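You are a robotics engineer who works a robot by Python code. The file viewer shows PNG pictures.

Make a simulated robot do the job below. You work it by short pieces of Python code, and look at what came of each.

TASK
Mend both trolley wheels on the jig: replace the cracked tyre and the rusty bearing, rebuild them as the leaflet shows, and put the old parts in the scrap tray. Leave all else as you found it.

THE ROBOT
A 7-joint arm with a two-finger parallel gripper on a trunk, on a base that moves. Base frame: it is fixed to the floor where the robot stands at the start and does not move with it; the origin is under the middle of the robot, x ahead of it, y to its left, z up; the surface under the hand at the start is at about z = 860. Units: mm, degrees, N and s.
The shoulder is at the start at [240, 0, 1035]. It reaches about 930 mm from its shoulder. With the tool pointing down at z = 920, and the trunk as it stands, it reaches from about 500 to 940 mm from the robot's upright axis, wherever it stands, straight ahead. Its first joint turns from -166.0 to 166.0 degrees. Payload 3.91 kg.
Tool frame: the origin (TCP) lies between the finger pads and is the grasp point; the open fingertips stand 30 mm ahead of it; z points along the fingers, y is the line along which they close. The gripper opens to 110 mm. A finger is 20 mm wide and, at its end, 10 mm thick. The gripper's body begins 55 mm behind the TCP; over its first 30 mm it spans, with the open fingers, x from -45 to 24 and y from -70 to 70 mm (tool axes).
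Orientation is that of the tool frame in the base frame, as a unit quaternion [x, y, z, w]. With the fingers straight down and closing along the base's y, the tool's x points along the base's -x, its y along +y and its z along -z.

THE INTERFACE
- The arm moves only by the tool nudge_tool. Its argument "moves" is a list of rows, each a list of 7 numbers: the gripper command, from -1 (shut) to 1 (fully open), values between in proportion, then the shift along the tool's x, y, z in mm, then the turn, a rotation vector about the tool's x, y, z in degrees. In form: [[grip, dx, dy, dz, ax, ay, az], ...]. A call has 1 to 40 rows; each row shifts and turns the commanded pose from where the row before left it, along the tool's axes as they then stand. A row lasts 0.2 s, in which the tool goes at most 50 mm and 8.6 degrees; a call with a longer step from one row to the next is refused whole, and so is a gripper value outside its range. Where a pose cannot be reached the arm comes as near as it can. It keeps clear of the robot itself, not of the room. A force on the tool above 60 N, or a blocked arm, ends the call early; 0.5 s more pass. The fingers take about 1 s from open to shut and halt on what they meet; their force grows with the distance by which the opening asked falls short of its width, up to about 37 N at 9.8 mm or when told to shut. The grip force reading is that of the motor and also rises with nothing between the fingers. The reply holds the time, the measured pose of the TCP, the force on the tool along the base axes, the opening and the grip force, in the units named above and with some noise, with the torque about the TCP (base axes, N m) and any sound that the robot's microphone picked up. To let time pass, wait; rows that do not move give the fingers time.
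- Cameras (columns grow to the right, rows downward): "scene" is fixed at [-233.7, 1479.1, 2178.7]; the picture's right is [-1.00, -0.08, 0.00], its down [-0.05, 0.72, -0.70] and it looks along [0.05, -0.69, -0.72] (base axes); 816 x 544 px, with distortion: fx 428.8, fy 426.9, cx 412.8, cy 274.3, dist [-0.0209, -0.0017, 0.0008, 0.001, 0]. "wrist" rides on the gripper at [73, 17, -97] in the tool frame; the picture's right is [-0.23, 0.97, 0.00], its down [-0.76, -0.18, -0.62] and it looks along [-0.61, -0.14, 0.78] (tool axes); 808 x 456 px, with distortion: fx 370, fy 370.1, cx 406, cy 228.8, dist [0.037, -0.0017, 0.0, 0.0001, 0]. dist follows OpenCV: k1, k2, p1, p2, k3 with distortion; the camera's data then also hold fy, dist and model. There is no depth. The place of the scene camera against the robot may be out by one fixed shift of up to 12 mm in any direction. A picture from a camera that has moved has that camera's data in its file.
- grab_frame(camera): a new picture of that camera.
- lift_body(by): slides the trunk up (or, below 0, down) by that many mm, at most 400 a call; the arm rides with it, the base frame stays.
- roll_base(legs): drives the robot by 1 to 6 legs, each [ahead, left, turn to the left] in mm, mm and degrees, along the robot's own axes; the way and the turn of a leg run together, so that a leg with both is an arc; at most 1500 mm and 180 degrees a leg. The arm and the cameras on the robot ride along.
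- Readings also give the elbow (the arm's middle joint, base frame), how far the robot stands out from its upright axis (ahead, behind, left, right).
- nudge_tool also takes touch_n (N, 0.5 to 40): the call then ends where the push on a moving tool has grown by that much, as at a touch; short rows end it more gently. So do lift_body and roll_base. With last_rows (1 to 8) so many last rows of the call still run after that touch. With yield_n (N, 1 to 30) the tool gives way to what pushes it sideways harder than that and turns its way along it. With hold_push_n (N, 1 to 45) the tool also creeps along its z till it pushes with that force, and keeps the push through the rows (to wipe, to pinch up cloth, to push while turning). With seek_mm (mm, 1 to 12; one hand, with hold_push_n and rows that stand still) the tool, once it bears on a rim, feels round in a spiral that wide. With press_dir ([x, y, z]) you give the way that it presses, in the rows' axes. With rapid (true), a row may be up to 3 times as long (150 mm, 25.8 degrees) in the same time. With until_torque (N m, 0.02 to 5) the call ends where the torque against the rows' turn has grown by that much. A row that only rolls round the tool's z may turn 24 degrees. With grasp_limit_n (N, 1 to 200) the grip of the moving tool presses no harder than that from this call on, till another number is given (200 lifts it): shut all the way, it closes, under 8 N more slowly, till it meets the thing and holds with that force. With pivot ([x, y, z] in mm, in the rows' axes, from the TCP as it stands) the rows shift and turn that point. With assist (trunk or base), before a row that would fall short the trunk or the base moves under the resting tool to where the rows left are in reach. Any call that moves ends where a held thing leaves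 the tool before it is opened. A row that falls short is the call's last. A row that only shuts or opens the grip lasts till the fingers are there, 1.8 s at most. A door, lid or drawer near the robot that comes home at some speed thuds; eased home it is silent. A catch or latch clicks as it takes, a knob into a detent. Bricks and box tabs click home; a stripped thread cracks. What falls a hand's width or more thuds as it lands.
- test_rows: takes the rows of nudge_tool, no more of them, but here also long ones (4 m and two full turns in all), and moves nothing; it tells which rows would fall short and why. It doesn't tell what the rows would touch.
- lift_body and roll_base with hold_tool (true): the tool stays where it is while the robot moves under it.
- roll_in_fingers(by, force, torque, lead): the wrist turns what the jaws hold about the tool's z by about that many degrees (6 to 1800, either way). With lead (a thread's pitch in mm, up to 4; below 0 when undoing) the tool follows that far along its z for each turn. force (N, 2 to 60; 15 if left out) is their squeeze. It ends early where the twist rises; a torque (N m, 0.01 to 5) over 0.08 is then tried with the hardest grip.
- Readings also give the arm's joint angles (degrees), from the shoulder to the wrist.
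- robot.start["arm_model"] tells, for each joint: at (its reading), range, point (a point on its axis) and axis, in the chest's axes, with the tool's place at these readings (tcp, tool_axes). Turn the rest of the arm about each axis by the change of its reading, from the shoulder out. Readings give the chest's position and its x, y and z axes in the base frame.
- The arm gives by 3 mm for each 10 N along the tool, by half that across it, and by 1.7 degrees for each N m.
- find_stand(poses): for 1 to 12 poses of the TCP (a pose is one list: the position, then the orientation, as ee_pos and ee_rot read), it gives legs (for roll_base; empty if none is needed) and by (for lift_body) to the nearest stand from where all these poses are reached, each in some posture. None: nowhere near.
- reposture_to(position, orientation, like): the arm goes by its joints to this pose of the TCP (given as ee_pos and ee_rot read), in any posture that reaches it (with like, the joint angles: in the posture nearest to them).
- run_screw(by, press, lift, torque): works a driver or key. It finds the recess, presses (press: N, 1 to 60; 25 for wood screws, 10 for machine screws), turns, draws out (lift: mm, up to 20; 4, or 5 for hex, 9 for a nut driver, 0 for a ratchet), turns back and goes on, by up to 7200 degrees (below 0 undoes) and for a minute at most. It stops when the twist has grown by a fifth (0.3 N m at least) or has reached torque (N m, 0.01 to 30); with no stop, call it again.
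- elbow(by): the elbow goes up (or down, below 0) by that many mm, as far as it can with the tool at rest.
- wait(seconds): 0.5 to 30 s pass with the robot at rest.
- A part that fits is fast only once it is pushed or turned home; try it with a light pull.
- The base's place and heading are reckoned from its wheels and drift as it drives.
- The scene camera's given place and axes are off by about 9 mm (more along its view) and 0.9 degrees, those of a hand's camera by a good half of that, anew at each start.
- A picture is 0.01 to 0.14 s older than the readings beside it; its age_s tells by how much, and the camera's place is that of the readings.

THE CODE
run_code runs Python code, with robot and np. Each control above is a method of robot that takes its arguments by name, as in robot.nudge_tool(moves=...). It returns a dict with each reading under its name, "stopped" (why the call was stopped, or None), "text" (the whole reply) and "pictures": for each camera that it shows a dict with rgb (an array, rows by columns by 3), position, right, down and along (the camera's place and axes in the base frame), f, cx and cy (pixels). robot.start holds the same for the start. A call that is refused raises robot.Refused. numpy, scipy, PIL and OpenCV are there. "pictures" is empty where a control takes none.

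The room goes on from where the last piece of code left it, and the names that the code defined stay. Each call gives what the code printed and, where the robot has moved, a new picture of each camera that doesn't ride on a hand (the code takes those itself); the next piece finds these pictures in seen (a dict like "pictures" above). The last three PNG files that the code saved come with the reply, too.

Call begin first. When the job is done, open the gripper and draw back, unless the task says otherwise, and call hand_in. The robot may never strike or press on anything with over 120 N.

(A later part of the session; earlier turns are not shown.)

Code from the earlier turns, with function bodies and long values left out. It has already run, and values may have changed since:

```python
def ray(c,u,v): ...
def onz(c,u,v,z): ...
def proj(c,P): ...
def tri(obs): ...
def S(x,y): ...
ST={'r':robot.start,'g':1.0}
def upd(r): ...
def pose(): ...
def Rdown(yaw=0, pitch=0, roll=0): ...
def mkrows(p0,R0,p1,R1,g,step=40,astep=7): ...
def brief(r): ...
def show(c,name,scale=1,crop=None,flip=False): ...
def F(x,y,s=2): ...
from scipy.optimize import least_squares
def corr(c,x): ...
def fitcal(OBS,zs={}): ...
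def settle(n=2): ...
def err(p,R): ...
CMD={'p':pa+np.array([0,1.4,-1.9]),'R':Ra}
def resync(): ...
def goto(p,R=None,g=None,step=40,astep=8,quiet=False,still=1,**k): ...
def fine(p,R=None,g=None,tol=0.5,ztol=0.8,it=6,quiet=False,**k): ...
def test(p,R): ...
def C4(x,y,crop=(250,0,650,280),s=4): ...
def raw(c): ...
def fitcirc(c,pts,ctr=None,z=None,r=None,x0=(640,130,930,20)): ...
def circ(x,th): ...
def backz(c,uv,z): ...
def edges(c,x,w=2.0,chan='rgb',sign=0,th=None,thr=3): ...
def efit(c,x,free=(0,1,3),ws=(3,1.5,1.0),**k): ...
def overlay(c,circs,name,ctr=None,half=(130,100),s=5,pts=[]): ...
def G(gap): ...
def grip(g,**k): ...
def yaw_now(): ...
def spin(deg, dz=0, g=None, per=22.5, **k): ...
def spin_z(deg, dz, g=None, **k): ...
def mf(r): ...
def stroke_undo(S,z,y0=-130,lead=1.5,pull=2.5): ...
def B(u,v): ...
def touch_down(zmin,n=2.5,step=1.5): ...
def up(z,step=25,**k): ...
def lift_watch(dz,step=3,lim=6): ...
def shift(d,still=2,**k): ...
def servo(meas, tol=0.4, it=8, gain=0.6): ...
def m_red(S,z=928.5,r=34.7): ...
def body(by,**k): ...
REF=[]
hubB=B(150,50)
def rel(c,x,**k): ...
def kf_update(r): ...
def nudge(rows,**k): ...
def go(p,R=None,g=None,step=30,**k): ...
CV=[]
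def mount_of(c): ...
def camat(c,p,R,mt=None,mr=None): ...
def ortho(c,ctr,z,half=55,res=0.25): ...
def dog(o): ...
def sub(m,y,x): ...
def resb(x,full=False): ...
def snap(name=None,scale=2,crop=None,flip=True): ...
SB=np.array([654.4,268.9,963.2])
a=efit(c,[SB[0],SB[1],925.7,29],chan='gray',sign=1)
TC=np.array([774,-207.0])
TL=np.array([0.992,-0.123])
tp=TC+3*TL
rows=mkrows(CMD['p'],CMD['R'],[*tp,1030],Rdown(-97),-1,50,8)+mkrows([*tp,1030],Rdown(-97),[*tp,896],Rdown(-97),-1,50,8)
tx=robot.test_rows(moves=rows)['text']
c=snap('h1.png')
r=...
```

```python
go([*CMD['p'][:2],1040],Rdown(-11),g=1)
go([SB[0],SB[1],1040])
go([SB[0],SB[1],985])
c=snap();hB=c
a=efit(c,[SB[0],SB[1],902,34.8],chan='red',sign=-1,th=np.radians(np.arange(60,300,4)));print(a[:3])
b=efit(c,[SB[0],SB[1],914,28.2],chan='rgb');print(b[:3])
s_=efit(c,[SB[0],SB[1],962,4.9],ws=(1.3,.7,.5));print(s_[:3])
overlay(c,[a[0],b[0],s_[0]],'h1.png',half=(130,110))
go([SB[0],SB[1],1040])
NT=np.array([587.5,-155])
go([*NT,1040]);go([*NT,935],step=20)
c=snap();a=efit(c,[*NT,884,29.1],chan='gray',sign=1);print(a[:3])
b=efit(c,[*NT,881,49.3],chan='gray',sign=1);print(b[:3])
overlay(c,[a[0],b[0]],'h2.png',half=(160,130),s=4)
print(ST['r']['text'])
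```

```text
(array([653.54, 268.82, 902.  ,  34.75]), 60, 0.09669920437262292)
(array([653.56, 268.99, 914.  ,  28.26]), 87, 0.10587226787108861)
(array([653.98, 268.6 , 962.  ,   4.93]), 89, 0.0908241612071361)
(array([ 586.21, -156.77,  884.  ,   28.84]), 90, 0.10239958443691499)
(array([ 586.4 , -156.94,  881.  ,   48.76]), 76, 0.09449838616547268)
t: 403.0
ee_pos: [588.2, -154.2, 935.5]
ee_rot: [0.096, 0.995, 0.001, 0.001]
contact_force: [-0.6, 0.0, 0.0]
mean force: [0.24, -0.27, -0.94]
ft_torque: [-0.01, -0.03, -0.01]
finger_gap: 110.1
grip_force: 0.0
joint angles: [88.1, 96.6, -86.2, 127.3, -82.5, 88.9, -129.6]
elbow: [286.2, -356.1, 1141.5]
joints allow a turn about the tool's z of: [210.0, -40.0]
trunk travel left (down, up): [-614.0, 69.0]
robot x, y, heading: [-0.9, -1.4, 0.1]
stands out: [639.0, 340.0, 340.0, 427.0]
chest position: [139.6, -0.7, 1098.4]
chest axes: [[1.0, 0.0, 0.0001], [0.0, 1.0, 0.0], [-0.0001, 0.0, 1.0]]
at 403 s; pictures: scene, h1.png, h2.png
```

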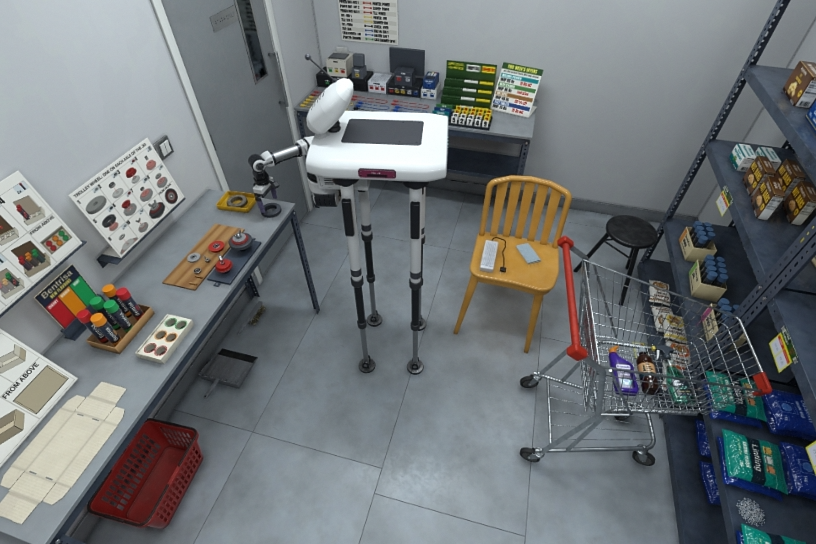

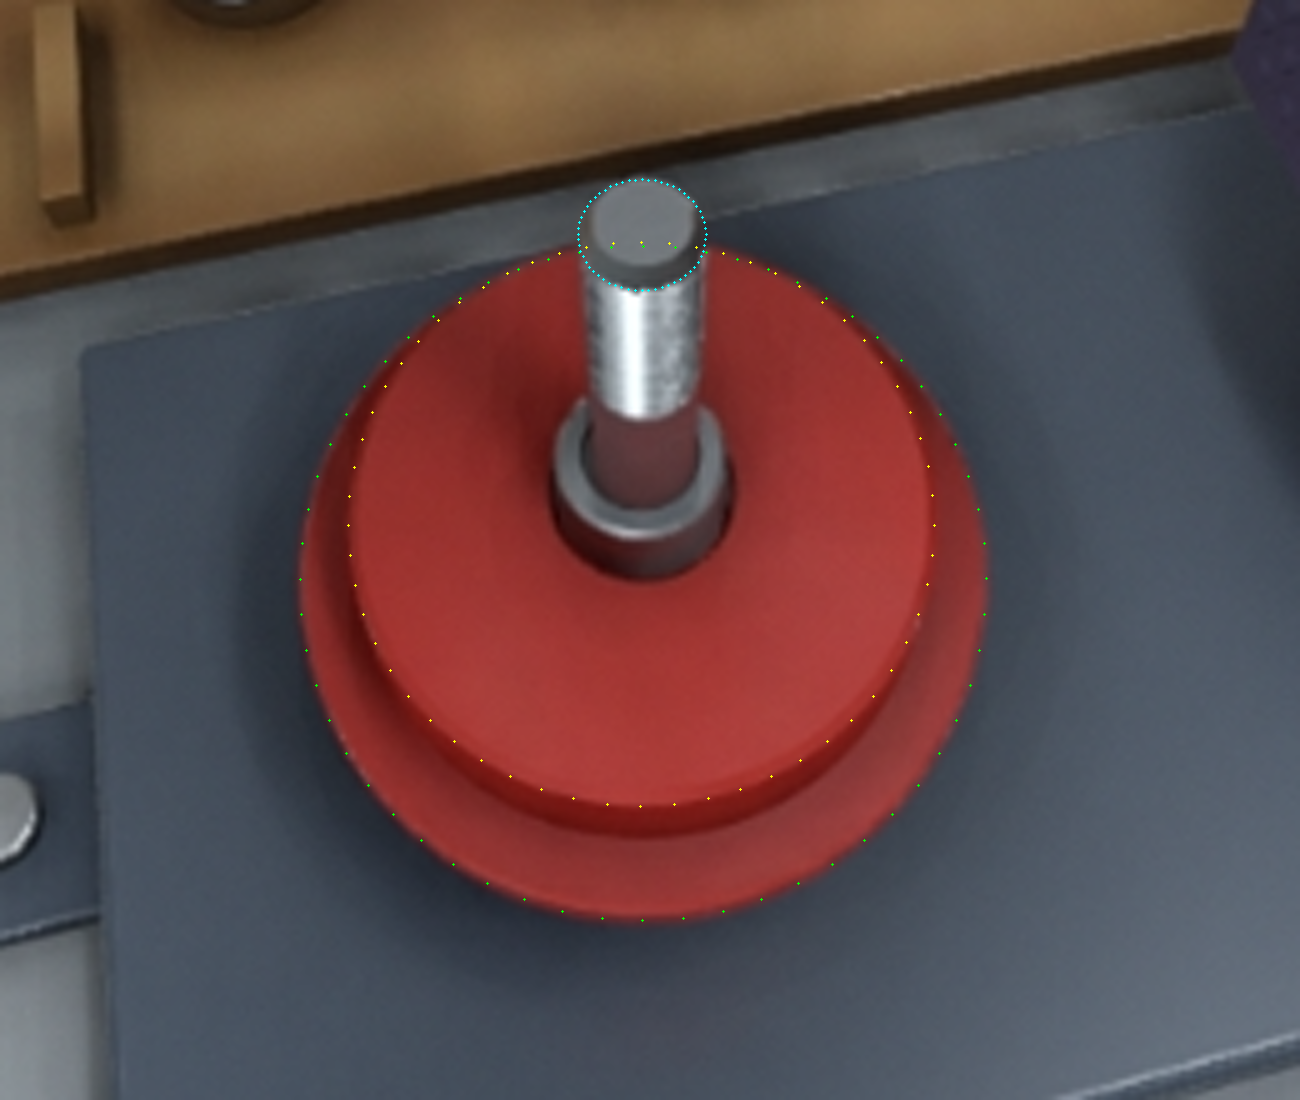

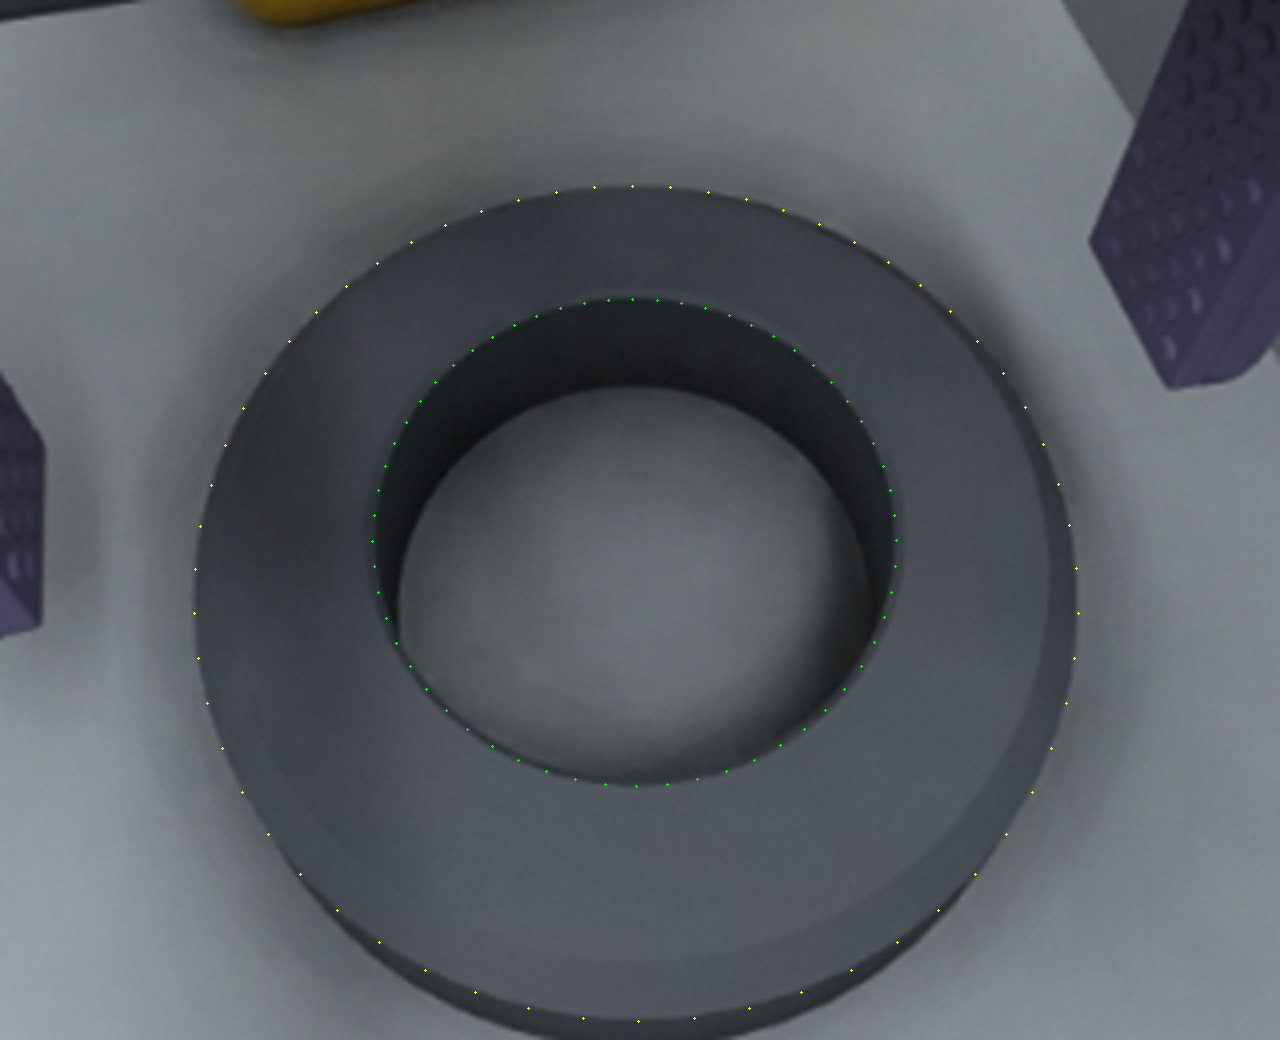

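```python
r=go([586.7,-156.7,895],step=5,touch_n=5);brief(r)
r=grip(-1,grasp_limit_n=25);brief(r)
go([*CMD['p'][:2],1035],step=20)
def inhand(c,dz,r,**k):
    p=c['pose'][0];a=efit(c,[p[0],p[1],p[2]+dz,r],**k);return a[0]-[*p,0],a
go([SB[0],SB[1],1035],step=25)
c=snap()
o,a=inhand(c,-11.5,29.1,chan='rgb');print(o,a[1:3])
go([SB[0],SB[1],960],step=10)
c=snap()
o,a=inhand(c,-11.5,29.1,chan='rgb');print(o,a[1:3])
s_=efit(c,[SB[0],SB[1],962,4.9],ws=(1.3,.7,.5));print(s_[:3])
overlay(c,[a[0],s_[0]],'h2.png',half=(160,130),s=4)
```

```text
t 405.4 pos [585.4, -156.8, 896.2] F [0.7, -0.7, -0.8] T [-0.01, 0.01, -0.01] gap 110.1 gf 0.1 stop None
t 407.2 pos [585.5, -157.6, 894.2] F [0.3, 0.6, 0.1] T [0.0, -0.04, -0.03] gap 98.4 gf 21.3 stop None
[  0.47   0.07 -11.5   28.8 ] (90, 0.08488844108445903)
[  0.54   0.1  -11.5   28.74] (90, 0.0963092783477979)
(array([654.8 , 269.04, 962.  ,   5.04]), 90, 0.10969308284521828)
at 415 s; pictures: scene, h2.png
```

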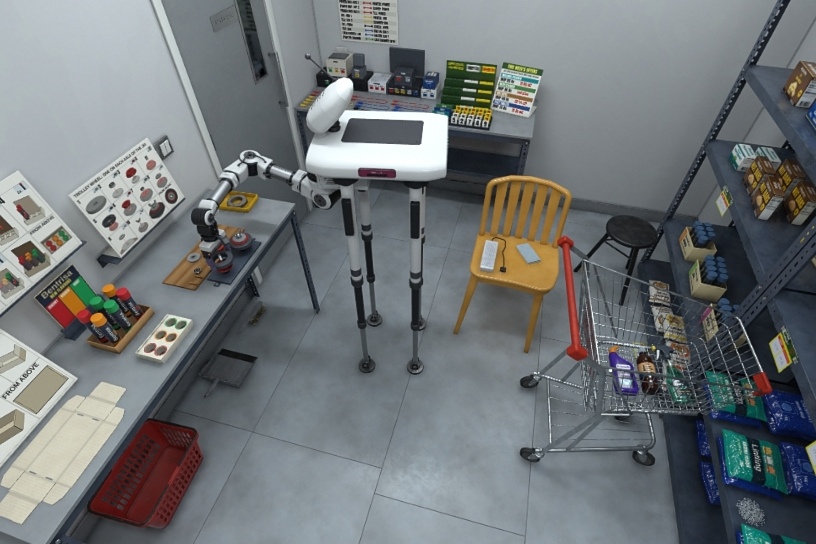

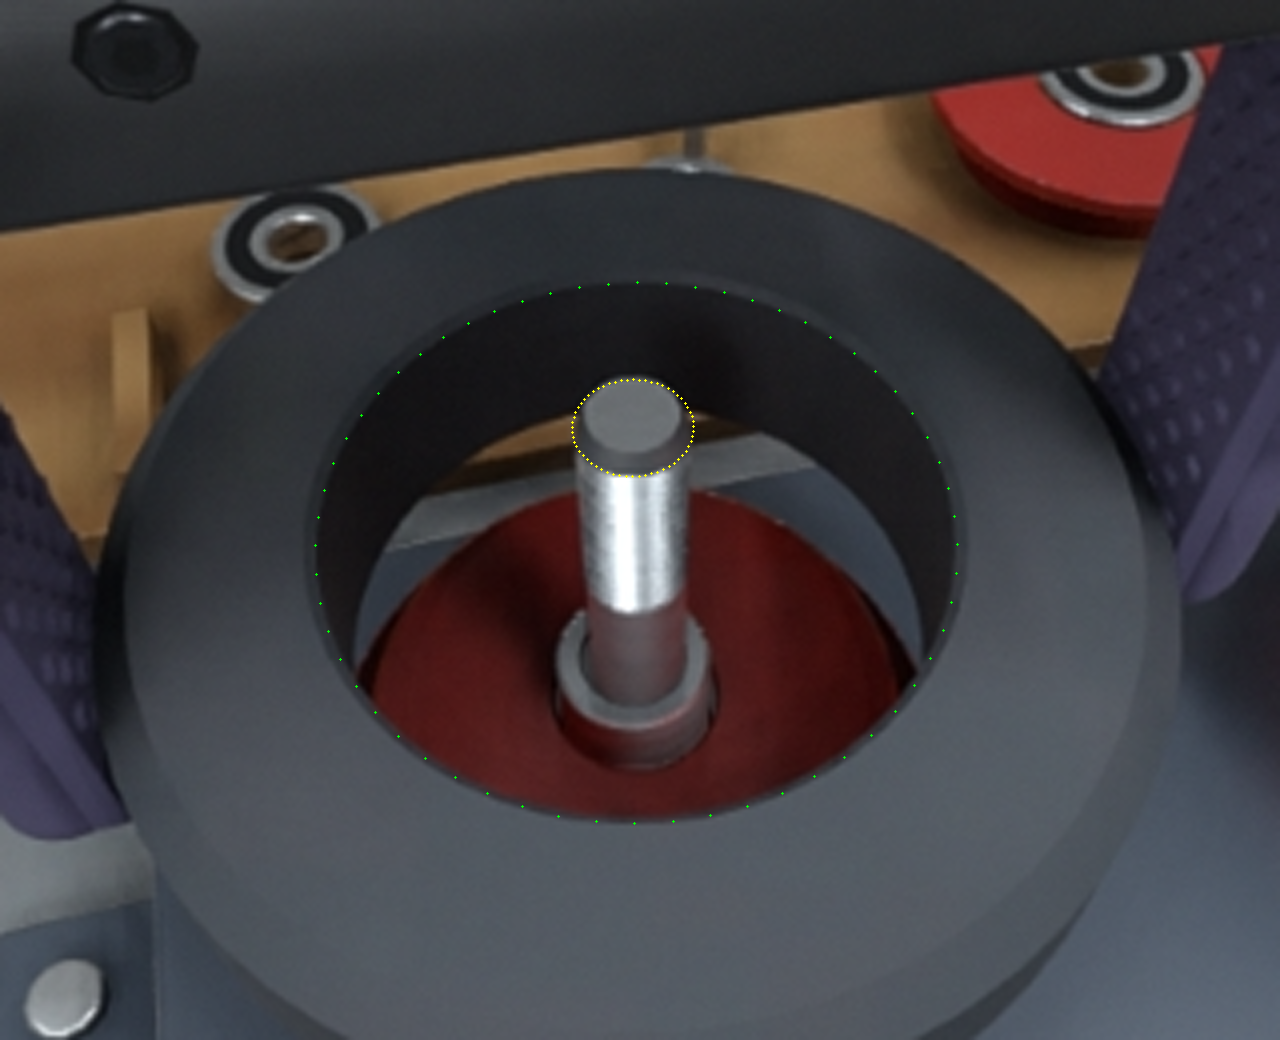

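```python
go([653.9,269.0,955],step=3)
r=touch_down(930,n=3,step=1.2);print(CMD['p'])
c=snap();overlay(c,[[SB[0],SB[1],914,28.2]],'h2.png',half=(160,130),s=4)
```

```text
touch [652.8, 269.3, 946.3] [ 0.04  0.13 -1.26] 98.4
[653.83 268.86 946.13]
at 419 s; pictures: scene, h2.png
```

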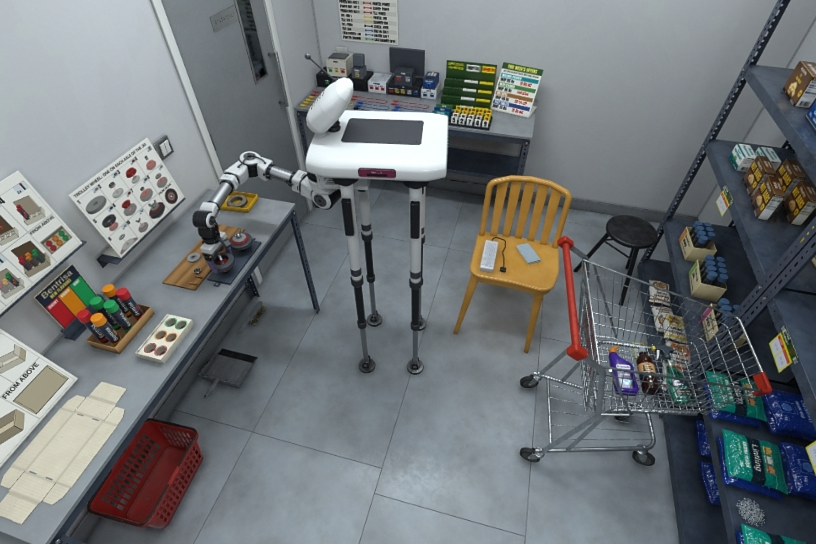

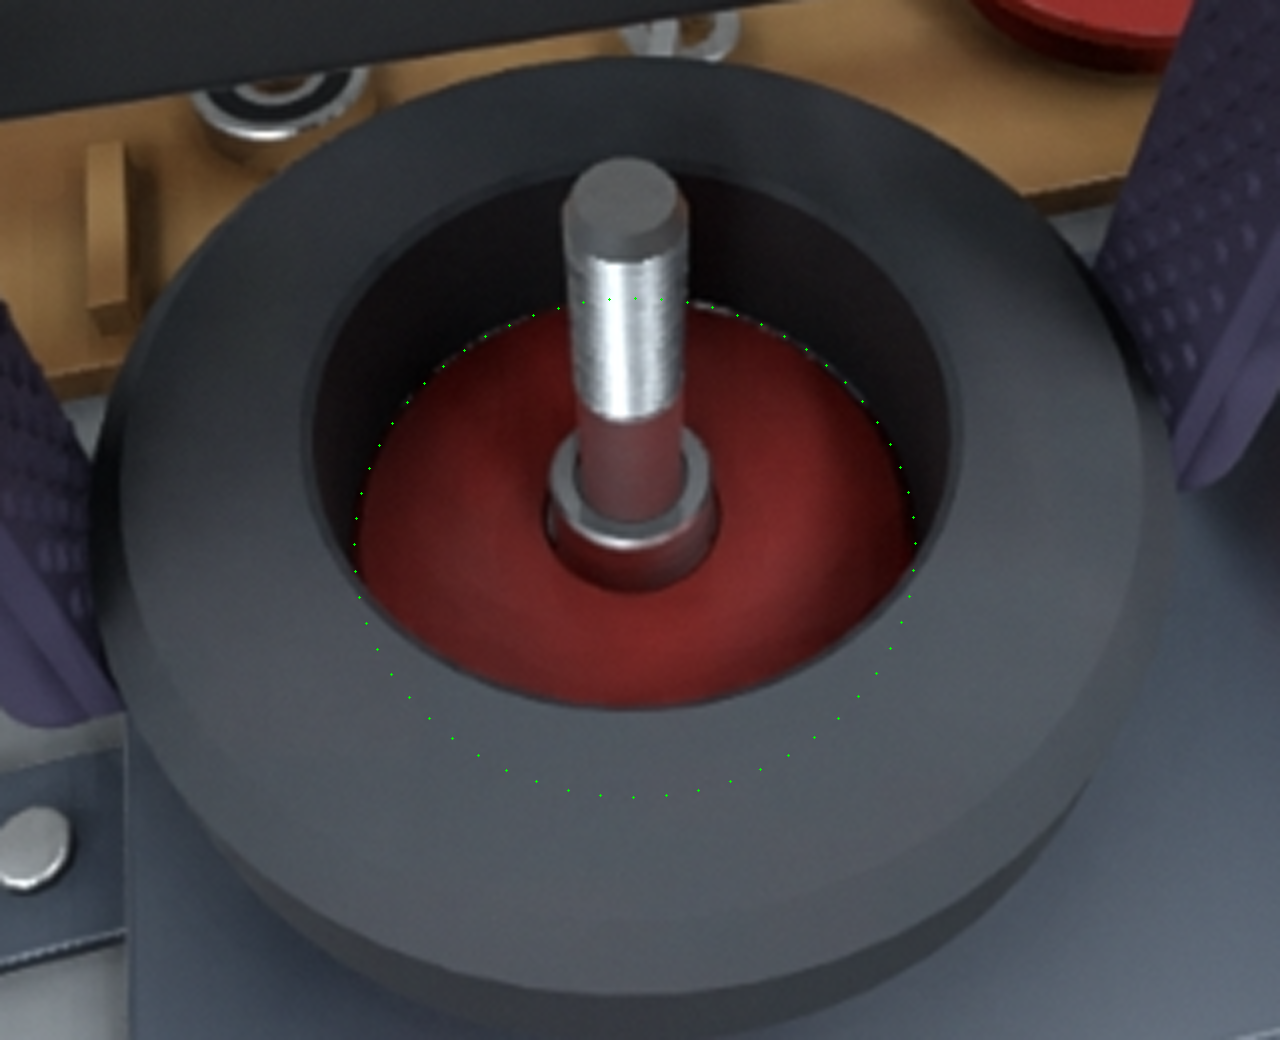

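```python
def meanft(n=4):
    Fs=[];Ts=[]
    for i in range(n):
        r=nudge([[ST['g'],0,0,0,0,0,0]]*2);Fs.append(mf(r));Ts.append(r['ft_torque'])
    return np.mean(Fs,0),np.mean(Ts,0)
f0,t0=meanft()
for i in range(2):
    shift([0,0,-1.2]);f1,t1=meanft();df,dt=f1-f0,t1-t0
    print(pose()[0],df,dt,'contact xy',(-dt[1]*1000-35*df[0])/df[2],(dt[0]*1000-35*df[1])/df[2])
    if df[2]>4:break
c=snap();overlay(c,[[SB[0],SB[1],914,28.2]],'h2.png',half=(160,130),s=4)
```

```text
[653.  269.4 945.4] [-0.05 -0.13  0.03] [-0.01  0.02  0.02] contact xy -729.999999999996 -114.49999999999939
[654.  268.7 944.4] [-0.22 -0.03  0.14] [-0.01  0.02  0.02] contact xy -69.99999999999993 -62.19298245614033
at 427 s; pictures: scene, h2.png
```

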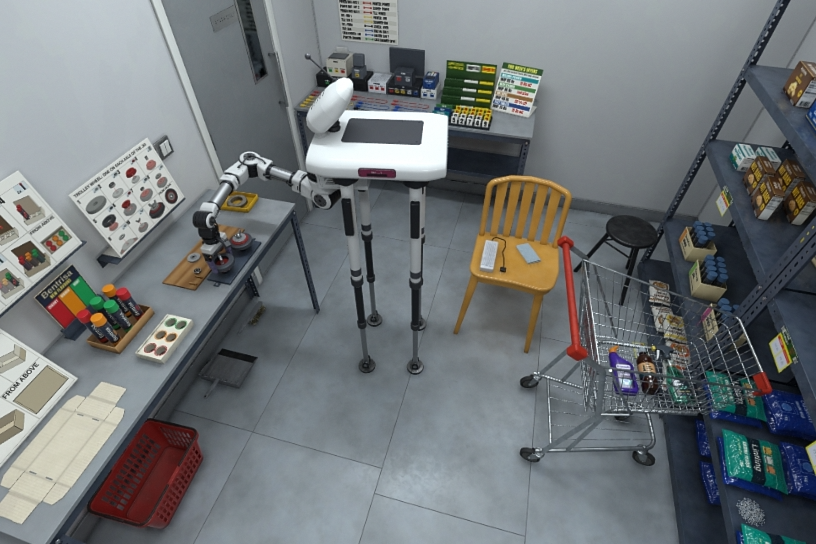

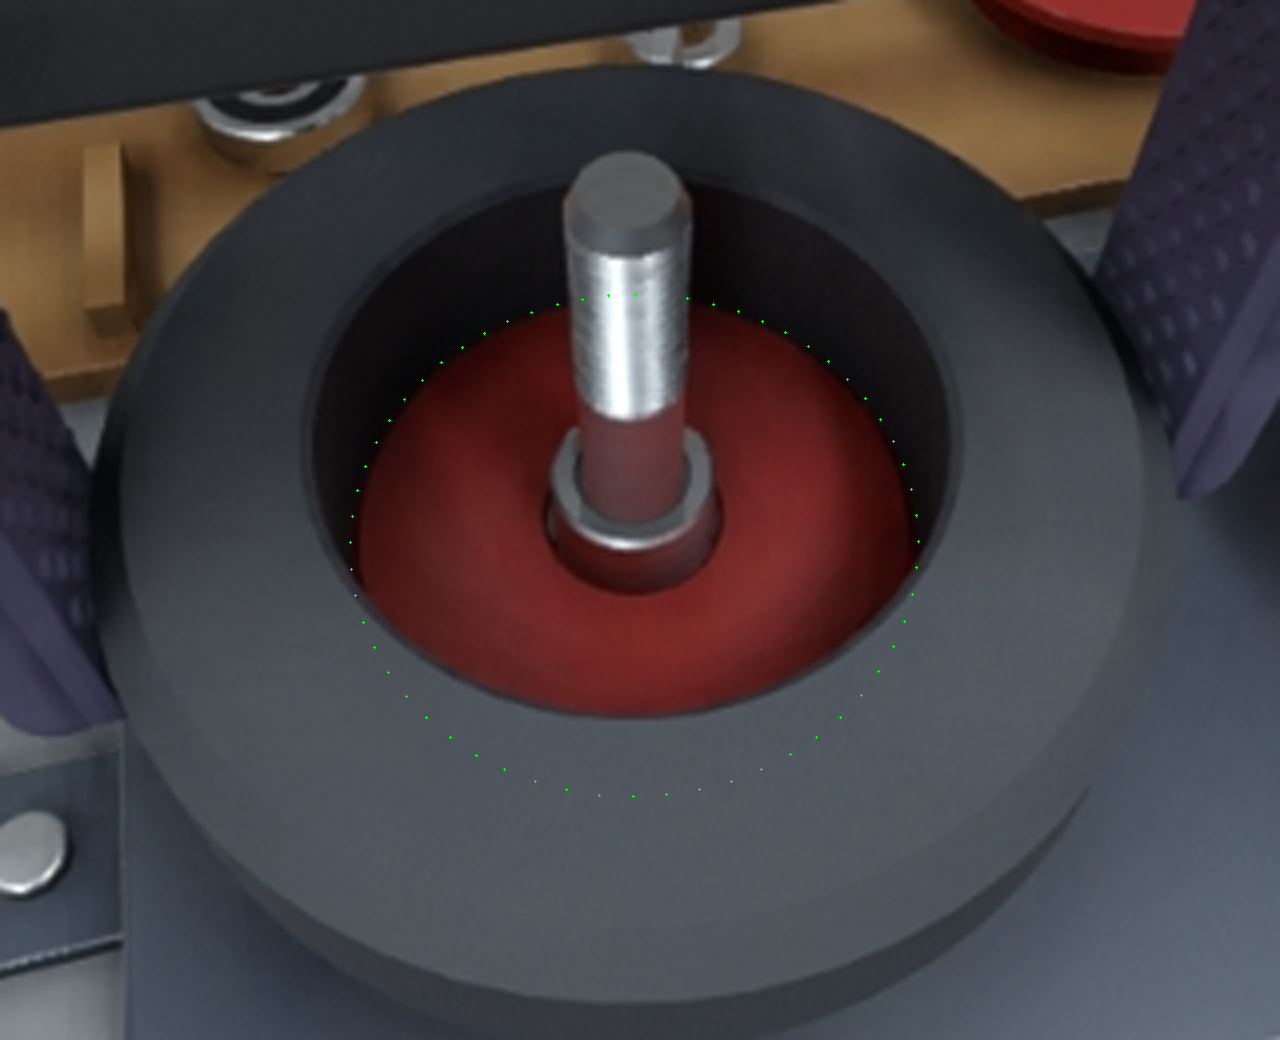

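```python
r=touch_down(928,n=4,step=1.2)
shift([0,0,-1.2]);f1,t1=meanft(2);print(f1,t1,pose()[0])
if f1[2]>1 and pose()[0][2]<939:
    shift([0,0,1.0]);grip(1);go([*CMD['p'][:2],1000],step=12)
c=snap();tyB=c
a=efit(c,[SB[0],SB[1],925,28.8],chan='rgb');print(a[:3])
s_=efit(c,[SB[0],SB[1],962,4.9],ws=(1.3,.7,.5));print(s_[:3])
overlay(c,[a[0],s_[0]],'h2.png',half=(160,130),s=4)
```

```text
touch [654.3, 269.3, 937.4] [ 0.41 -0.25 -0.12] 98.4
[-0.11  0.87  2.27] [-0.01  0.01  0.01] [653.6 267.7 937.5]
(array([654.82, 268.84, 925.  ,  29.2 ]), 90, 0.11971194741973434)
(array([654.19, 269.56, 962.  ,   4.89]), 90, 0.09329766673972983)
at 435 s; pictures: scene, h2.png
```

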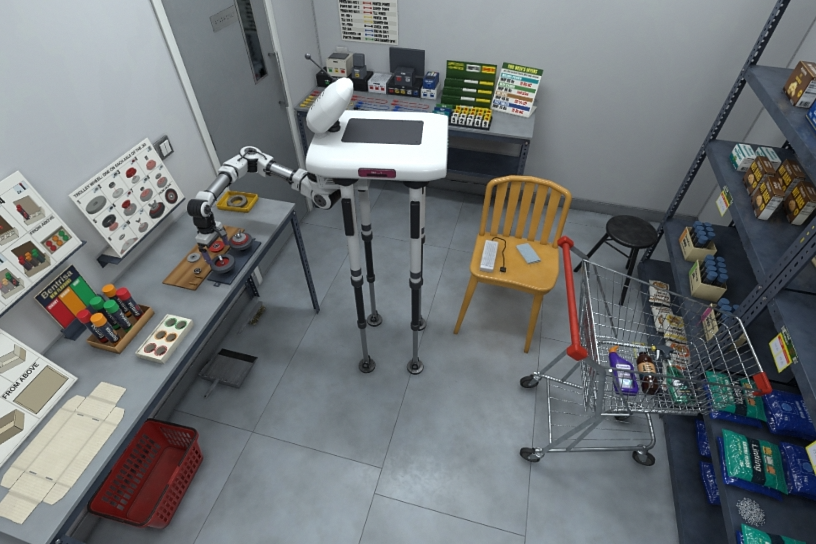

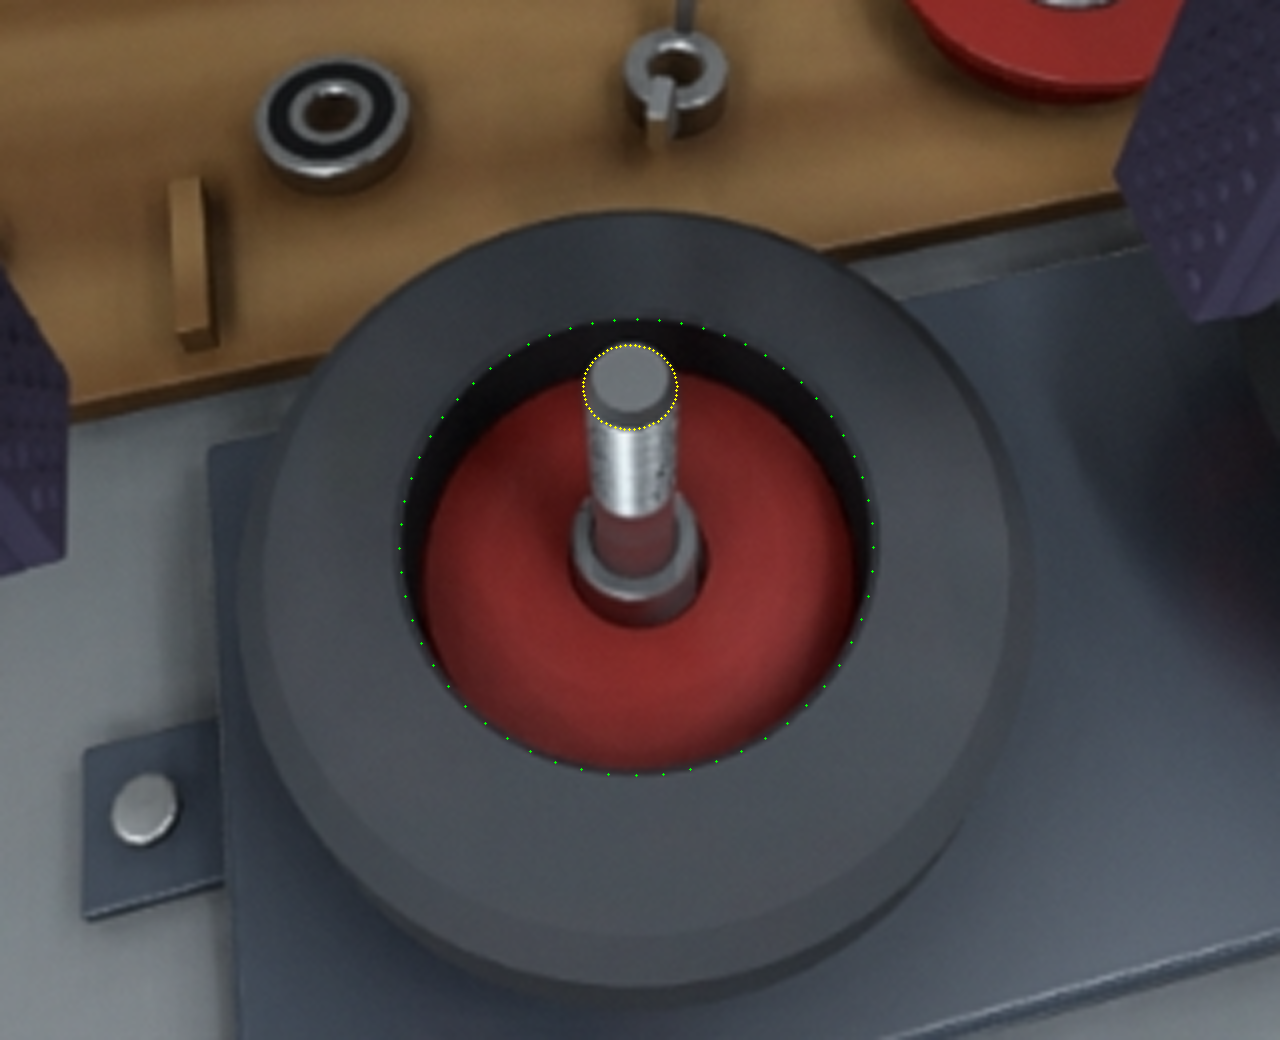

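```python
go([*CMD['p'][:2],1020],g=G(84))
go([*hubB,1020]);go([*hubB,935],step=20)
c=snap();a=efit(c,[*hubB,883.2,34.8],chan='red',sign=-1);print(a[:3])
b=efit(c,[*a[0][:2],886,12.4],chan='gray',sign=1,ws=(1.5,.8,.5));print(b[:3])
go([*a[0][:2],909.7],step=5)
r=grip(-1,grasp_limit_n=30);brief(r)
go([*CMD['p'][:2],1030],step=12)
go([SB[0],SB[1],1030],step=15)
c=snap()
o,a=inhand(c,-26.5,34.8,chan='red',sign=-1);print(o,a[1:3])
o2,b=inhand(c,-24,12.4,chan='gray',sign=1,ws=(1.5,.8,.5));print(o2,b[1:3])
o3,d=inhand(c,-24,8.0,chan='gray',sign=-1,ws=(1.5,.8,.5));print(o3,d[1:3])
overlay(c,[a[0],b[0],d[0]],'h2.png',half=(160,130),s=4)
for q in REF[2:5]:
    cc=camat(q,np.array([0,0,0.]),Rdown(-11));print(inhand(cc,-26.5,34.8,chan='red',sign=-1)[0],inhand(cc,-24,12.4,chan='gray',sign=1,ws=(1.5,.8,.5))[0])
```

```text
(array([748.9 , 131.33, 883.2 ,  34.66]), 90, 0.08839171538949486)
(array([748.4 , 131.76, 886.  ,  12.16]), 90, 0.005229683715251454)
t 443.0 pos [749.1, 130.4, 910.0] F [-0.1, 0.7, 0.5] T [-0.02, -0.01, 0.01] gap 68.8 gf 27.5 stop None
[  0.     0.19 -26.5   34.18] (90, 0.10543065660898066)
[ -0.4    0.55 -24.    12.02] (90, 0.006187824615360604)
[ -0.37   0.56 -24.     7.81] (90, 0.005248110676036699)
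[ -0.59   0.14 -26.5   34.42] [ -0.75   0.5  -24.    12.1 ]
[ -0.55   0.12 -26.5   34.4 ] [ -0.81   0.49 -24.    12.09]
[ -0.52   0.12 -26.5   34.39] [ -0.87   0.48 -24.    12.09]
at 449 s; pictures: scene, h2.png
```

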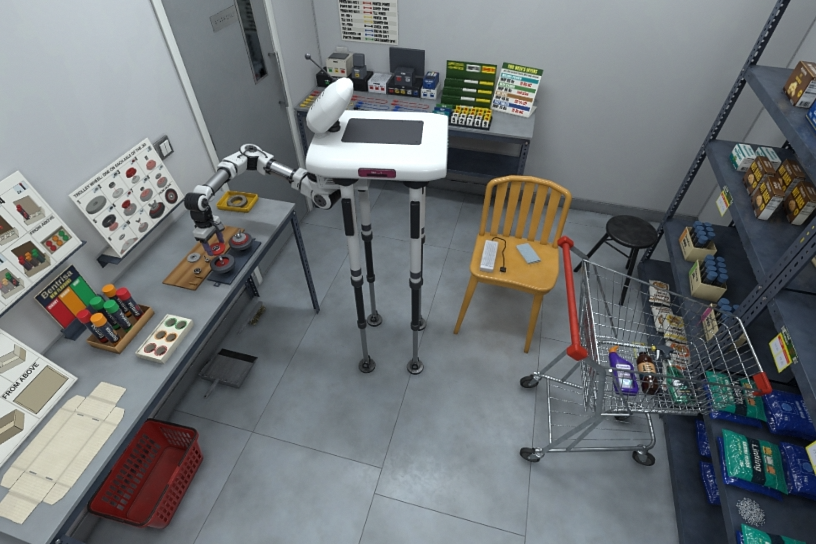

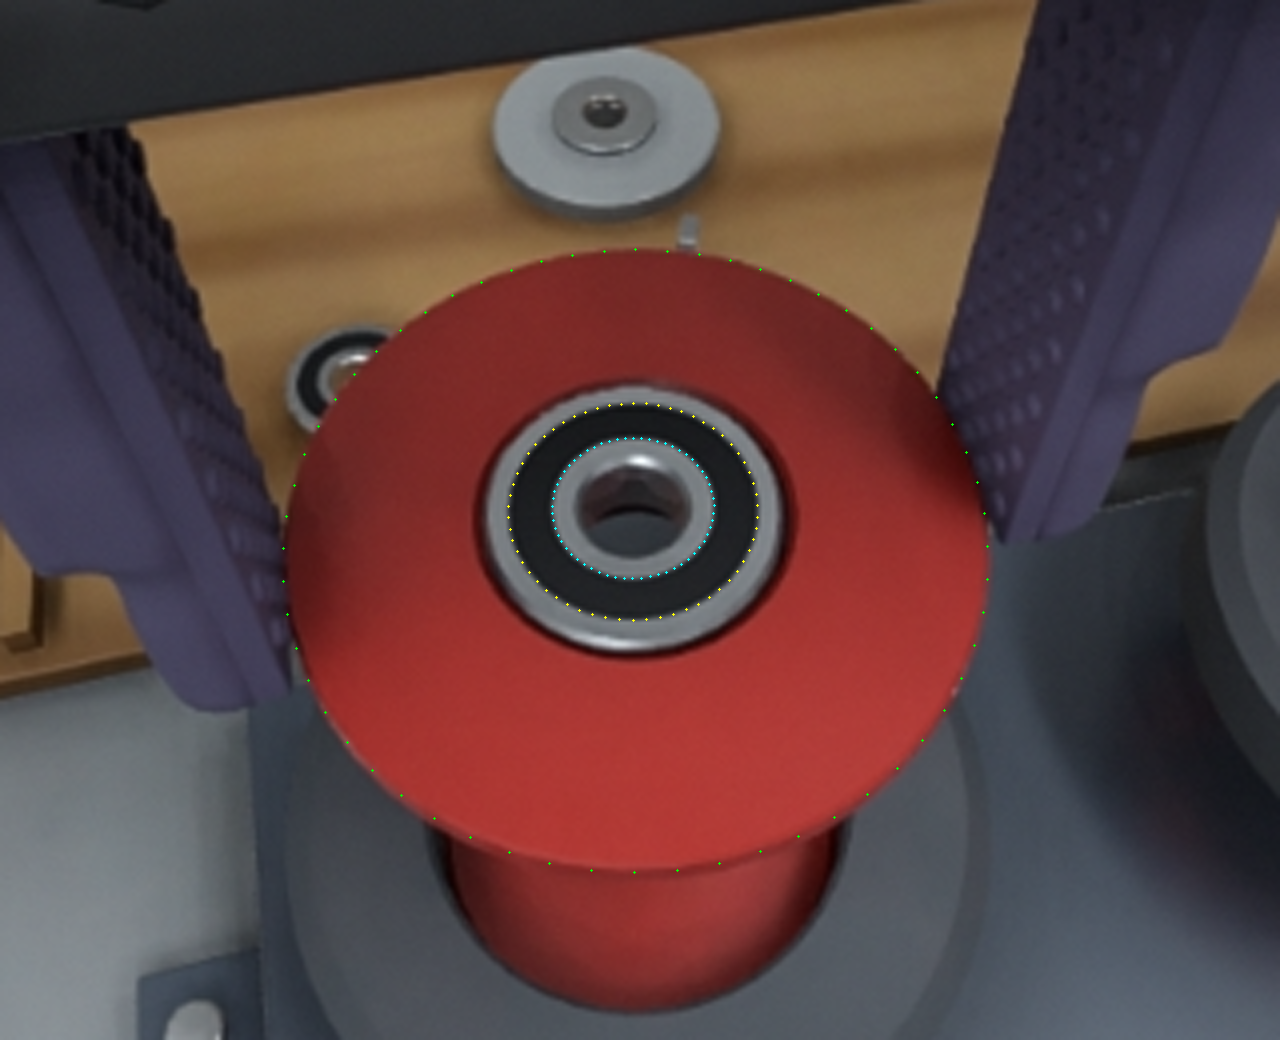

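```python
def mfit(cams,x,**k):
    E=[]
    for c in cams:
        try:
            a=efit(c,x,**k)
            if a[1]>75 and a[2]<0.03: E.append((c,a[3]));print('  ',a[:3])
        except Exception as e: pass
    def res(q): return np.concatenate([np.linalg.norm(backz(c,uv,q[2])[:,:2]-q[:2],axis=1)-q[3] for c,uv in E])
    return least_squares(res,np.array(x,float)).x
cams=[camat(q,*q['cmd']) for q in CV]+[tyB,hB]
print(mfit(cams,[774.6,281,877.4,12.2],chan='gray',sign=1,ws=(2.5,1.2,.8)))
```

```text
(array([776.  , 280.27, 877.4 ,  12.23]), 90, 0.004044096893242255)
   (array([776.33, 279.43, 877.4 ,  12.19]), 90, 0.0062755730797690035)
[776.88 279.91 876.24  12.28]
at 449 s; pictures: none, as the robot has not moved
```

```python
RS=12.23
def bear_inhand(c,dz=-25):
    p=c['pose'][0];a=efit(c,[p[0],p[1],p[2]+dz,RS],chan='gray',sign=1,ws=(1.5,.8,.5),free=(0,1,2));return a[0][:3]-p,a
print(bear_inhand(c)[0])
for q in REF[2:5]:
    cc=camat(q,np.array([0,0,0.]),Rdown(-11));print('ref',bear_inhand(cc)[0])
cc=camat(REF[3],np.array([0,0,0.]),Rdown(-11))
a=efit(cc,[0,0,-23.5,4.0],ws=(.8,.5,.4));print('stud in REF3',a[:3])
TH=np.radians(np.arange(105,235,3))
def tyre_arc(c,S):
    a=efit(c,[S[0]+.6,S[1]-.7,925,29.1],chan='rgb',free=(0,1),th=TH,ws=(2,1,.8));return a
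ref_in=tyre_arc(tyB,SB);print(ref_in[:3])
stud_ref=efit(tyB,[SB[0],SB[1],961.8,4.9],ws=(1.3,.7,.5))[0];print(stud_ref)
go([654.2,268.5,1012],step=5)
c=snap();a=tyre_arc(c,SB);print(a[:3]);ob,b=bear_inhand(c)
print('stud',stud_ref[:2]+a[0][:2]-ref_in[0][:2],'bearing',b[0])
overlay(c,[a[0],b[0]],'h2.png',half=(160,130),s=4,pts=a[3])
```

```text
[  0.77   0.06 -26.13]
ref [ -0.03   0.2  -25.32]
ref [ -0.05   0.17 -25.4 ]
ref [ -0.1    0.15 -25.42]
stud in REF3 (array([  0.11,   0.12, -23.5 ,   3.94]), 88, 0.009072827785758353)
(array([654.72, 269.13, 925.  ,  29.1 ]), 44, 0.09727490654736926)
[654.3  269.51 961.8    4.9 ]
(array([654.88, 268.2 , 925.  ,  29.1 ]), 44, 0.11107003509789592)
stud [654.46 268.59] bearing [654.96 268.63 985.85  12.23]
at 450 s; pictures: scene, h2.png
```

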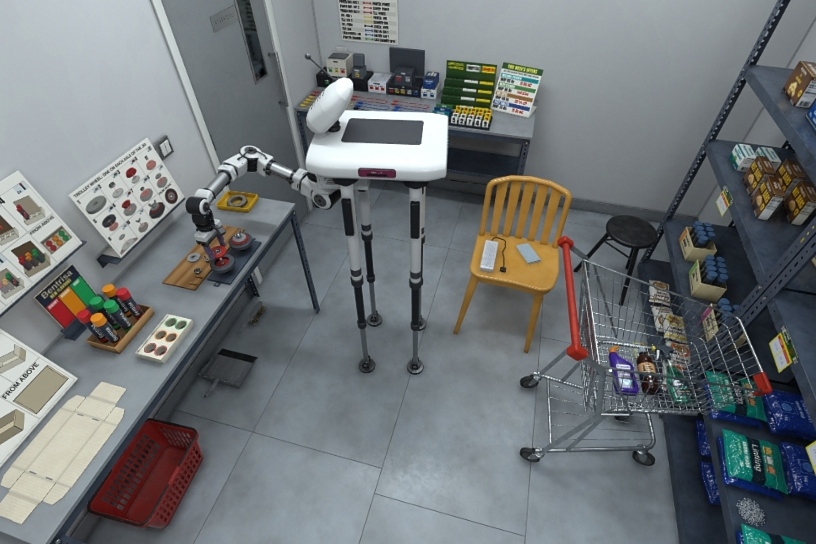

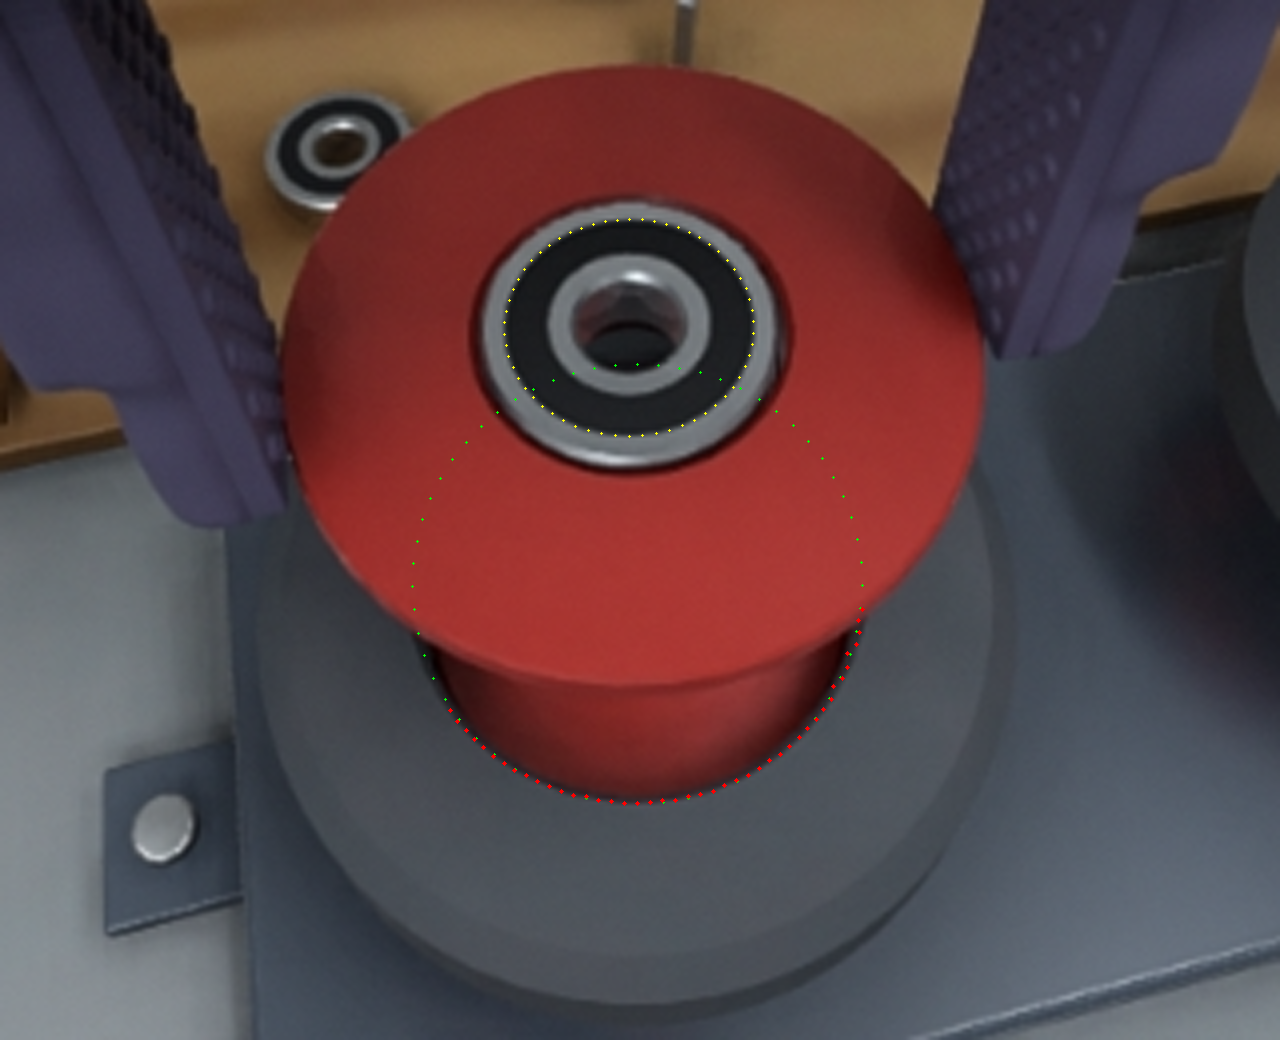

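```python
r=go([653.7,268.6,1000.5],step=2,touch_n=3);brief(r)
ob0=None
for i in range(9):
    c=snap();a=tyre_arc(c,SB);ob,b=bear_inhand(c)
    if ob0 is None: ob0=ob
    print(CMD['p'],'bearing-stud',b[0][:2]-(stud_ref[:2]+a[0][:2]-ref_in[0][:2]),'in hand',ob,b[2],mf(ST['r']))
    if ob[2]-ob0[2]>1.0 or mf(ST['r'])[2]>2 or i==8:break
    shift([0,0,-1.5])
overlay(c,[a[0],b[0]],'h2.png',half=(160,130),s=4)
```

```text
t 451.7 pos [653.5, 268.5, 1000.7] F [-0.5, 0.8, -0.5] T [-0.01, -0.01, 0.0] gap 68.8 gf 27.2 stop None
[ 653.68  268.59 1000.52] bearing-stud [0.01 0.14] in hand [  0.78   0.06 -26.14] 0.002783880914687842 [-0.49  0.21 -0.36]
[653.77 268.6  999.08] bearing-stud [0.02 0.11] in hand [  0.76   0.07 -26.11] 0.004746156085796649 [-0.15 -0.47 -0.14]
[653.79 268.65 997.52] bearing-stud [-0.44  0.07] in hand [  0.76   0.07 -26.1 ] 0.005416988513726295 [-0.26 -0.16 -0.25]
[653.68 268.72 995.95] bearing-stud [-0.14  0.15] in hand [  1.03   0.11 -26.03] 0.0018298807731387257 [ 0.08  0.34 -0.74]
[653.76 268.59 994.39] bearing-stud [-0.09  0.15] in hand [  1.02   0.12 -26.  ] 0.004760763555588632 [ 0.17  0.18 -0.76]
[653.73 268.62 992.8 ] bearing-stud [-0.06  0.49] in hand [  1.05  -0.59 -25.94] 0.003944201058135199 [-0.31 -0.2  -0.24]
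[653.68 268.73 991.29] bearing-stud [ 0.13 -0.29] in hand [  1.09  -0.39 -26.01] 0.002726417795981817 [-0.16  0.04 -0.79]
[653.62 268.74 989.73] bearing-stud [ 0.21 -0.31] in hand [  1.09  -0.37 -26.02] 0.003322429032732721 [-0.23  0.28 -1.21]
[653.61 268.73 988.21] bearing-stud [ 0.29 -0.35] in hand [  1.11  -0.38 -26.05] 0.003322429031722862 [-0.03 -0.05 -0.28]
at 457 s; pictures: scene, h2.png
```

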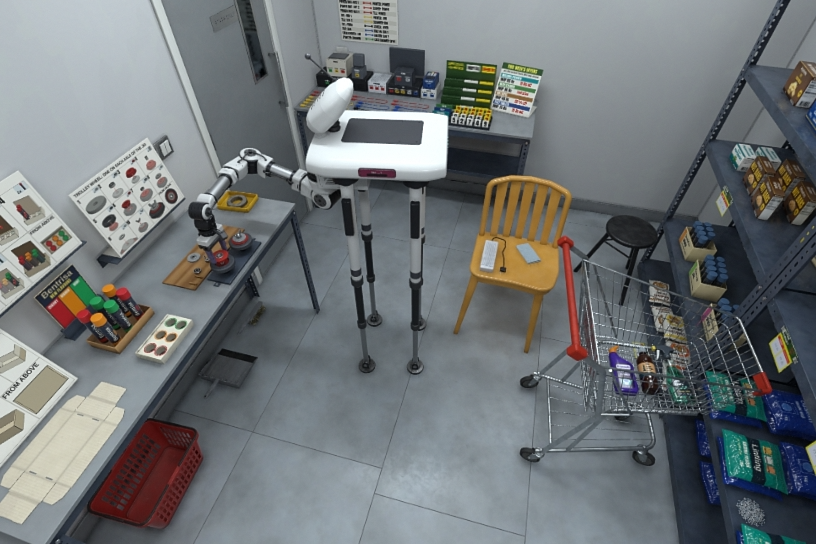

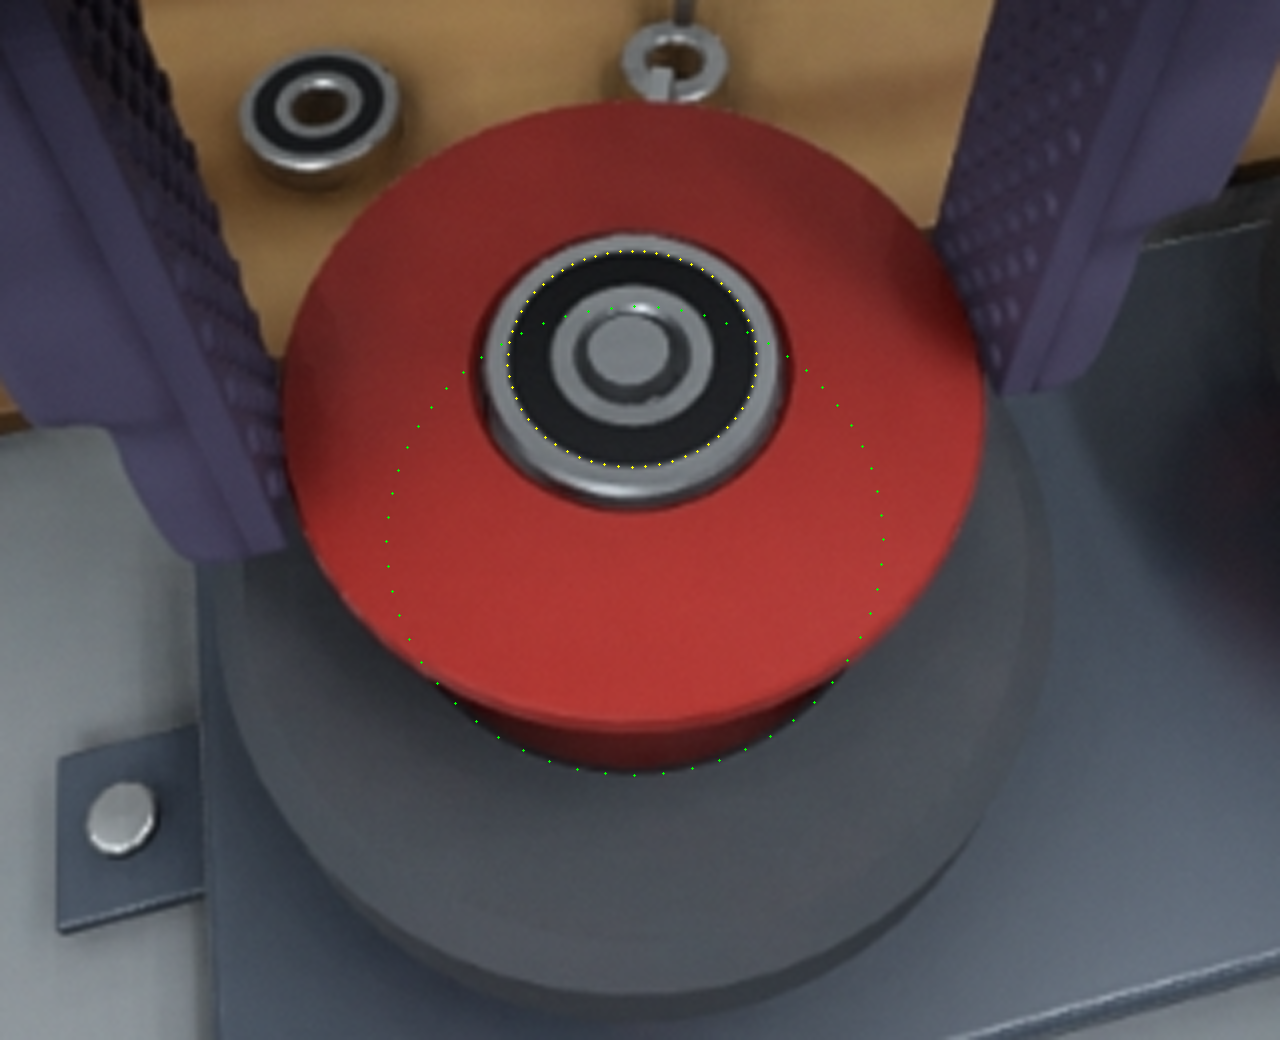

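```python
r=touch_down(950,n=3,step=1.5)
c=snap();ob,b=bear_inhand(c);print(ob,b[2],CMD['p'])
overlay(c,[b[0]],'h2.png',half=(160,130),s=4)
```

```text
touch [654.1, 270.5, 956.5] [ 0.53 -0.36  0.15] 68.8
[  0.93  -0.49 -25.85] 0.0065493731627546126 [653.64 268.83 956.49]
at 463 s; pictures: scene, h2.png
```

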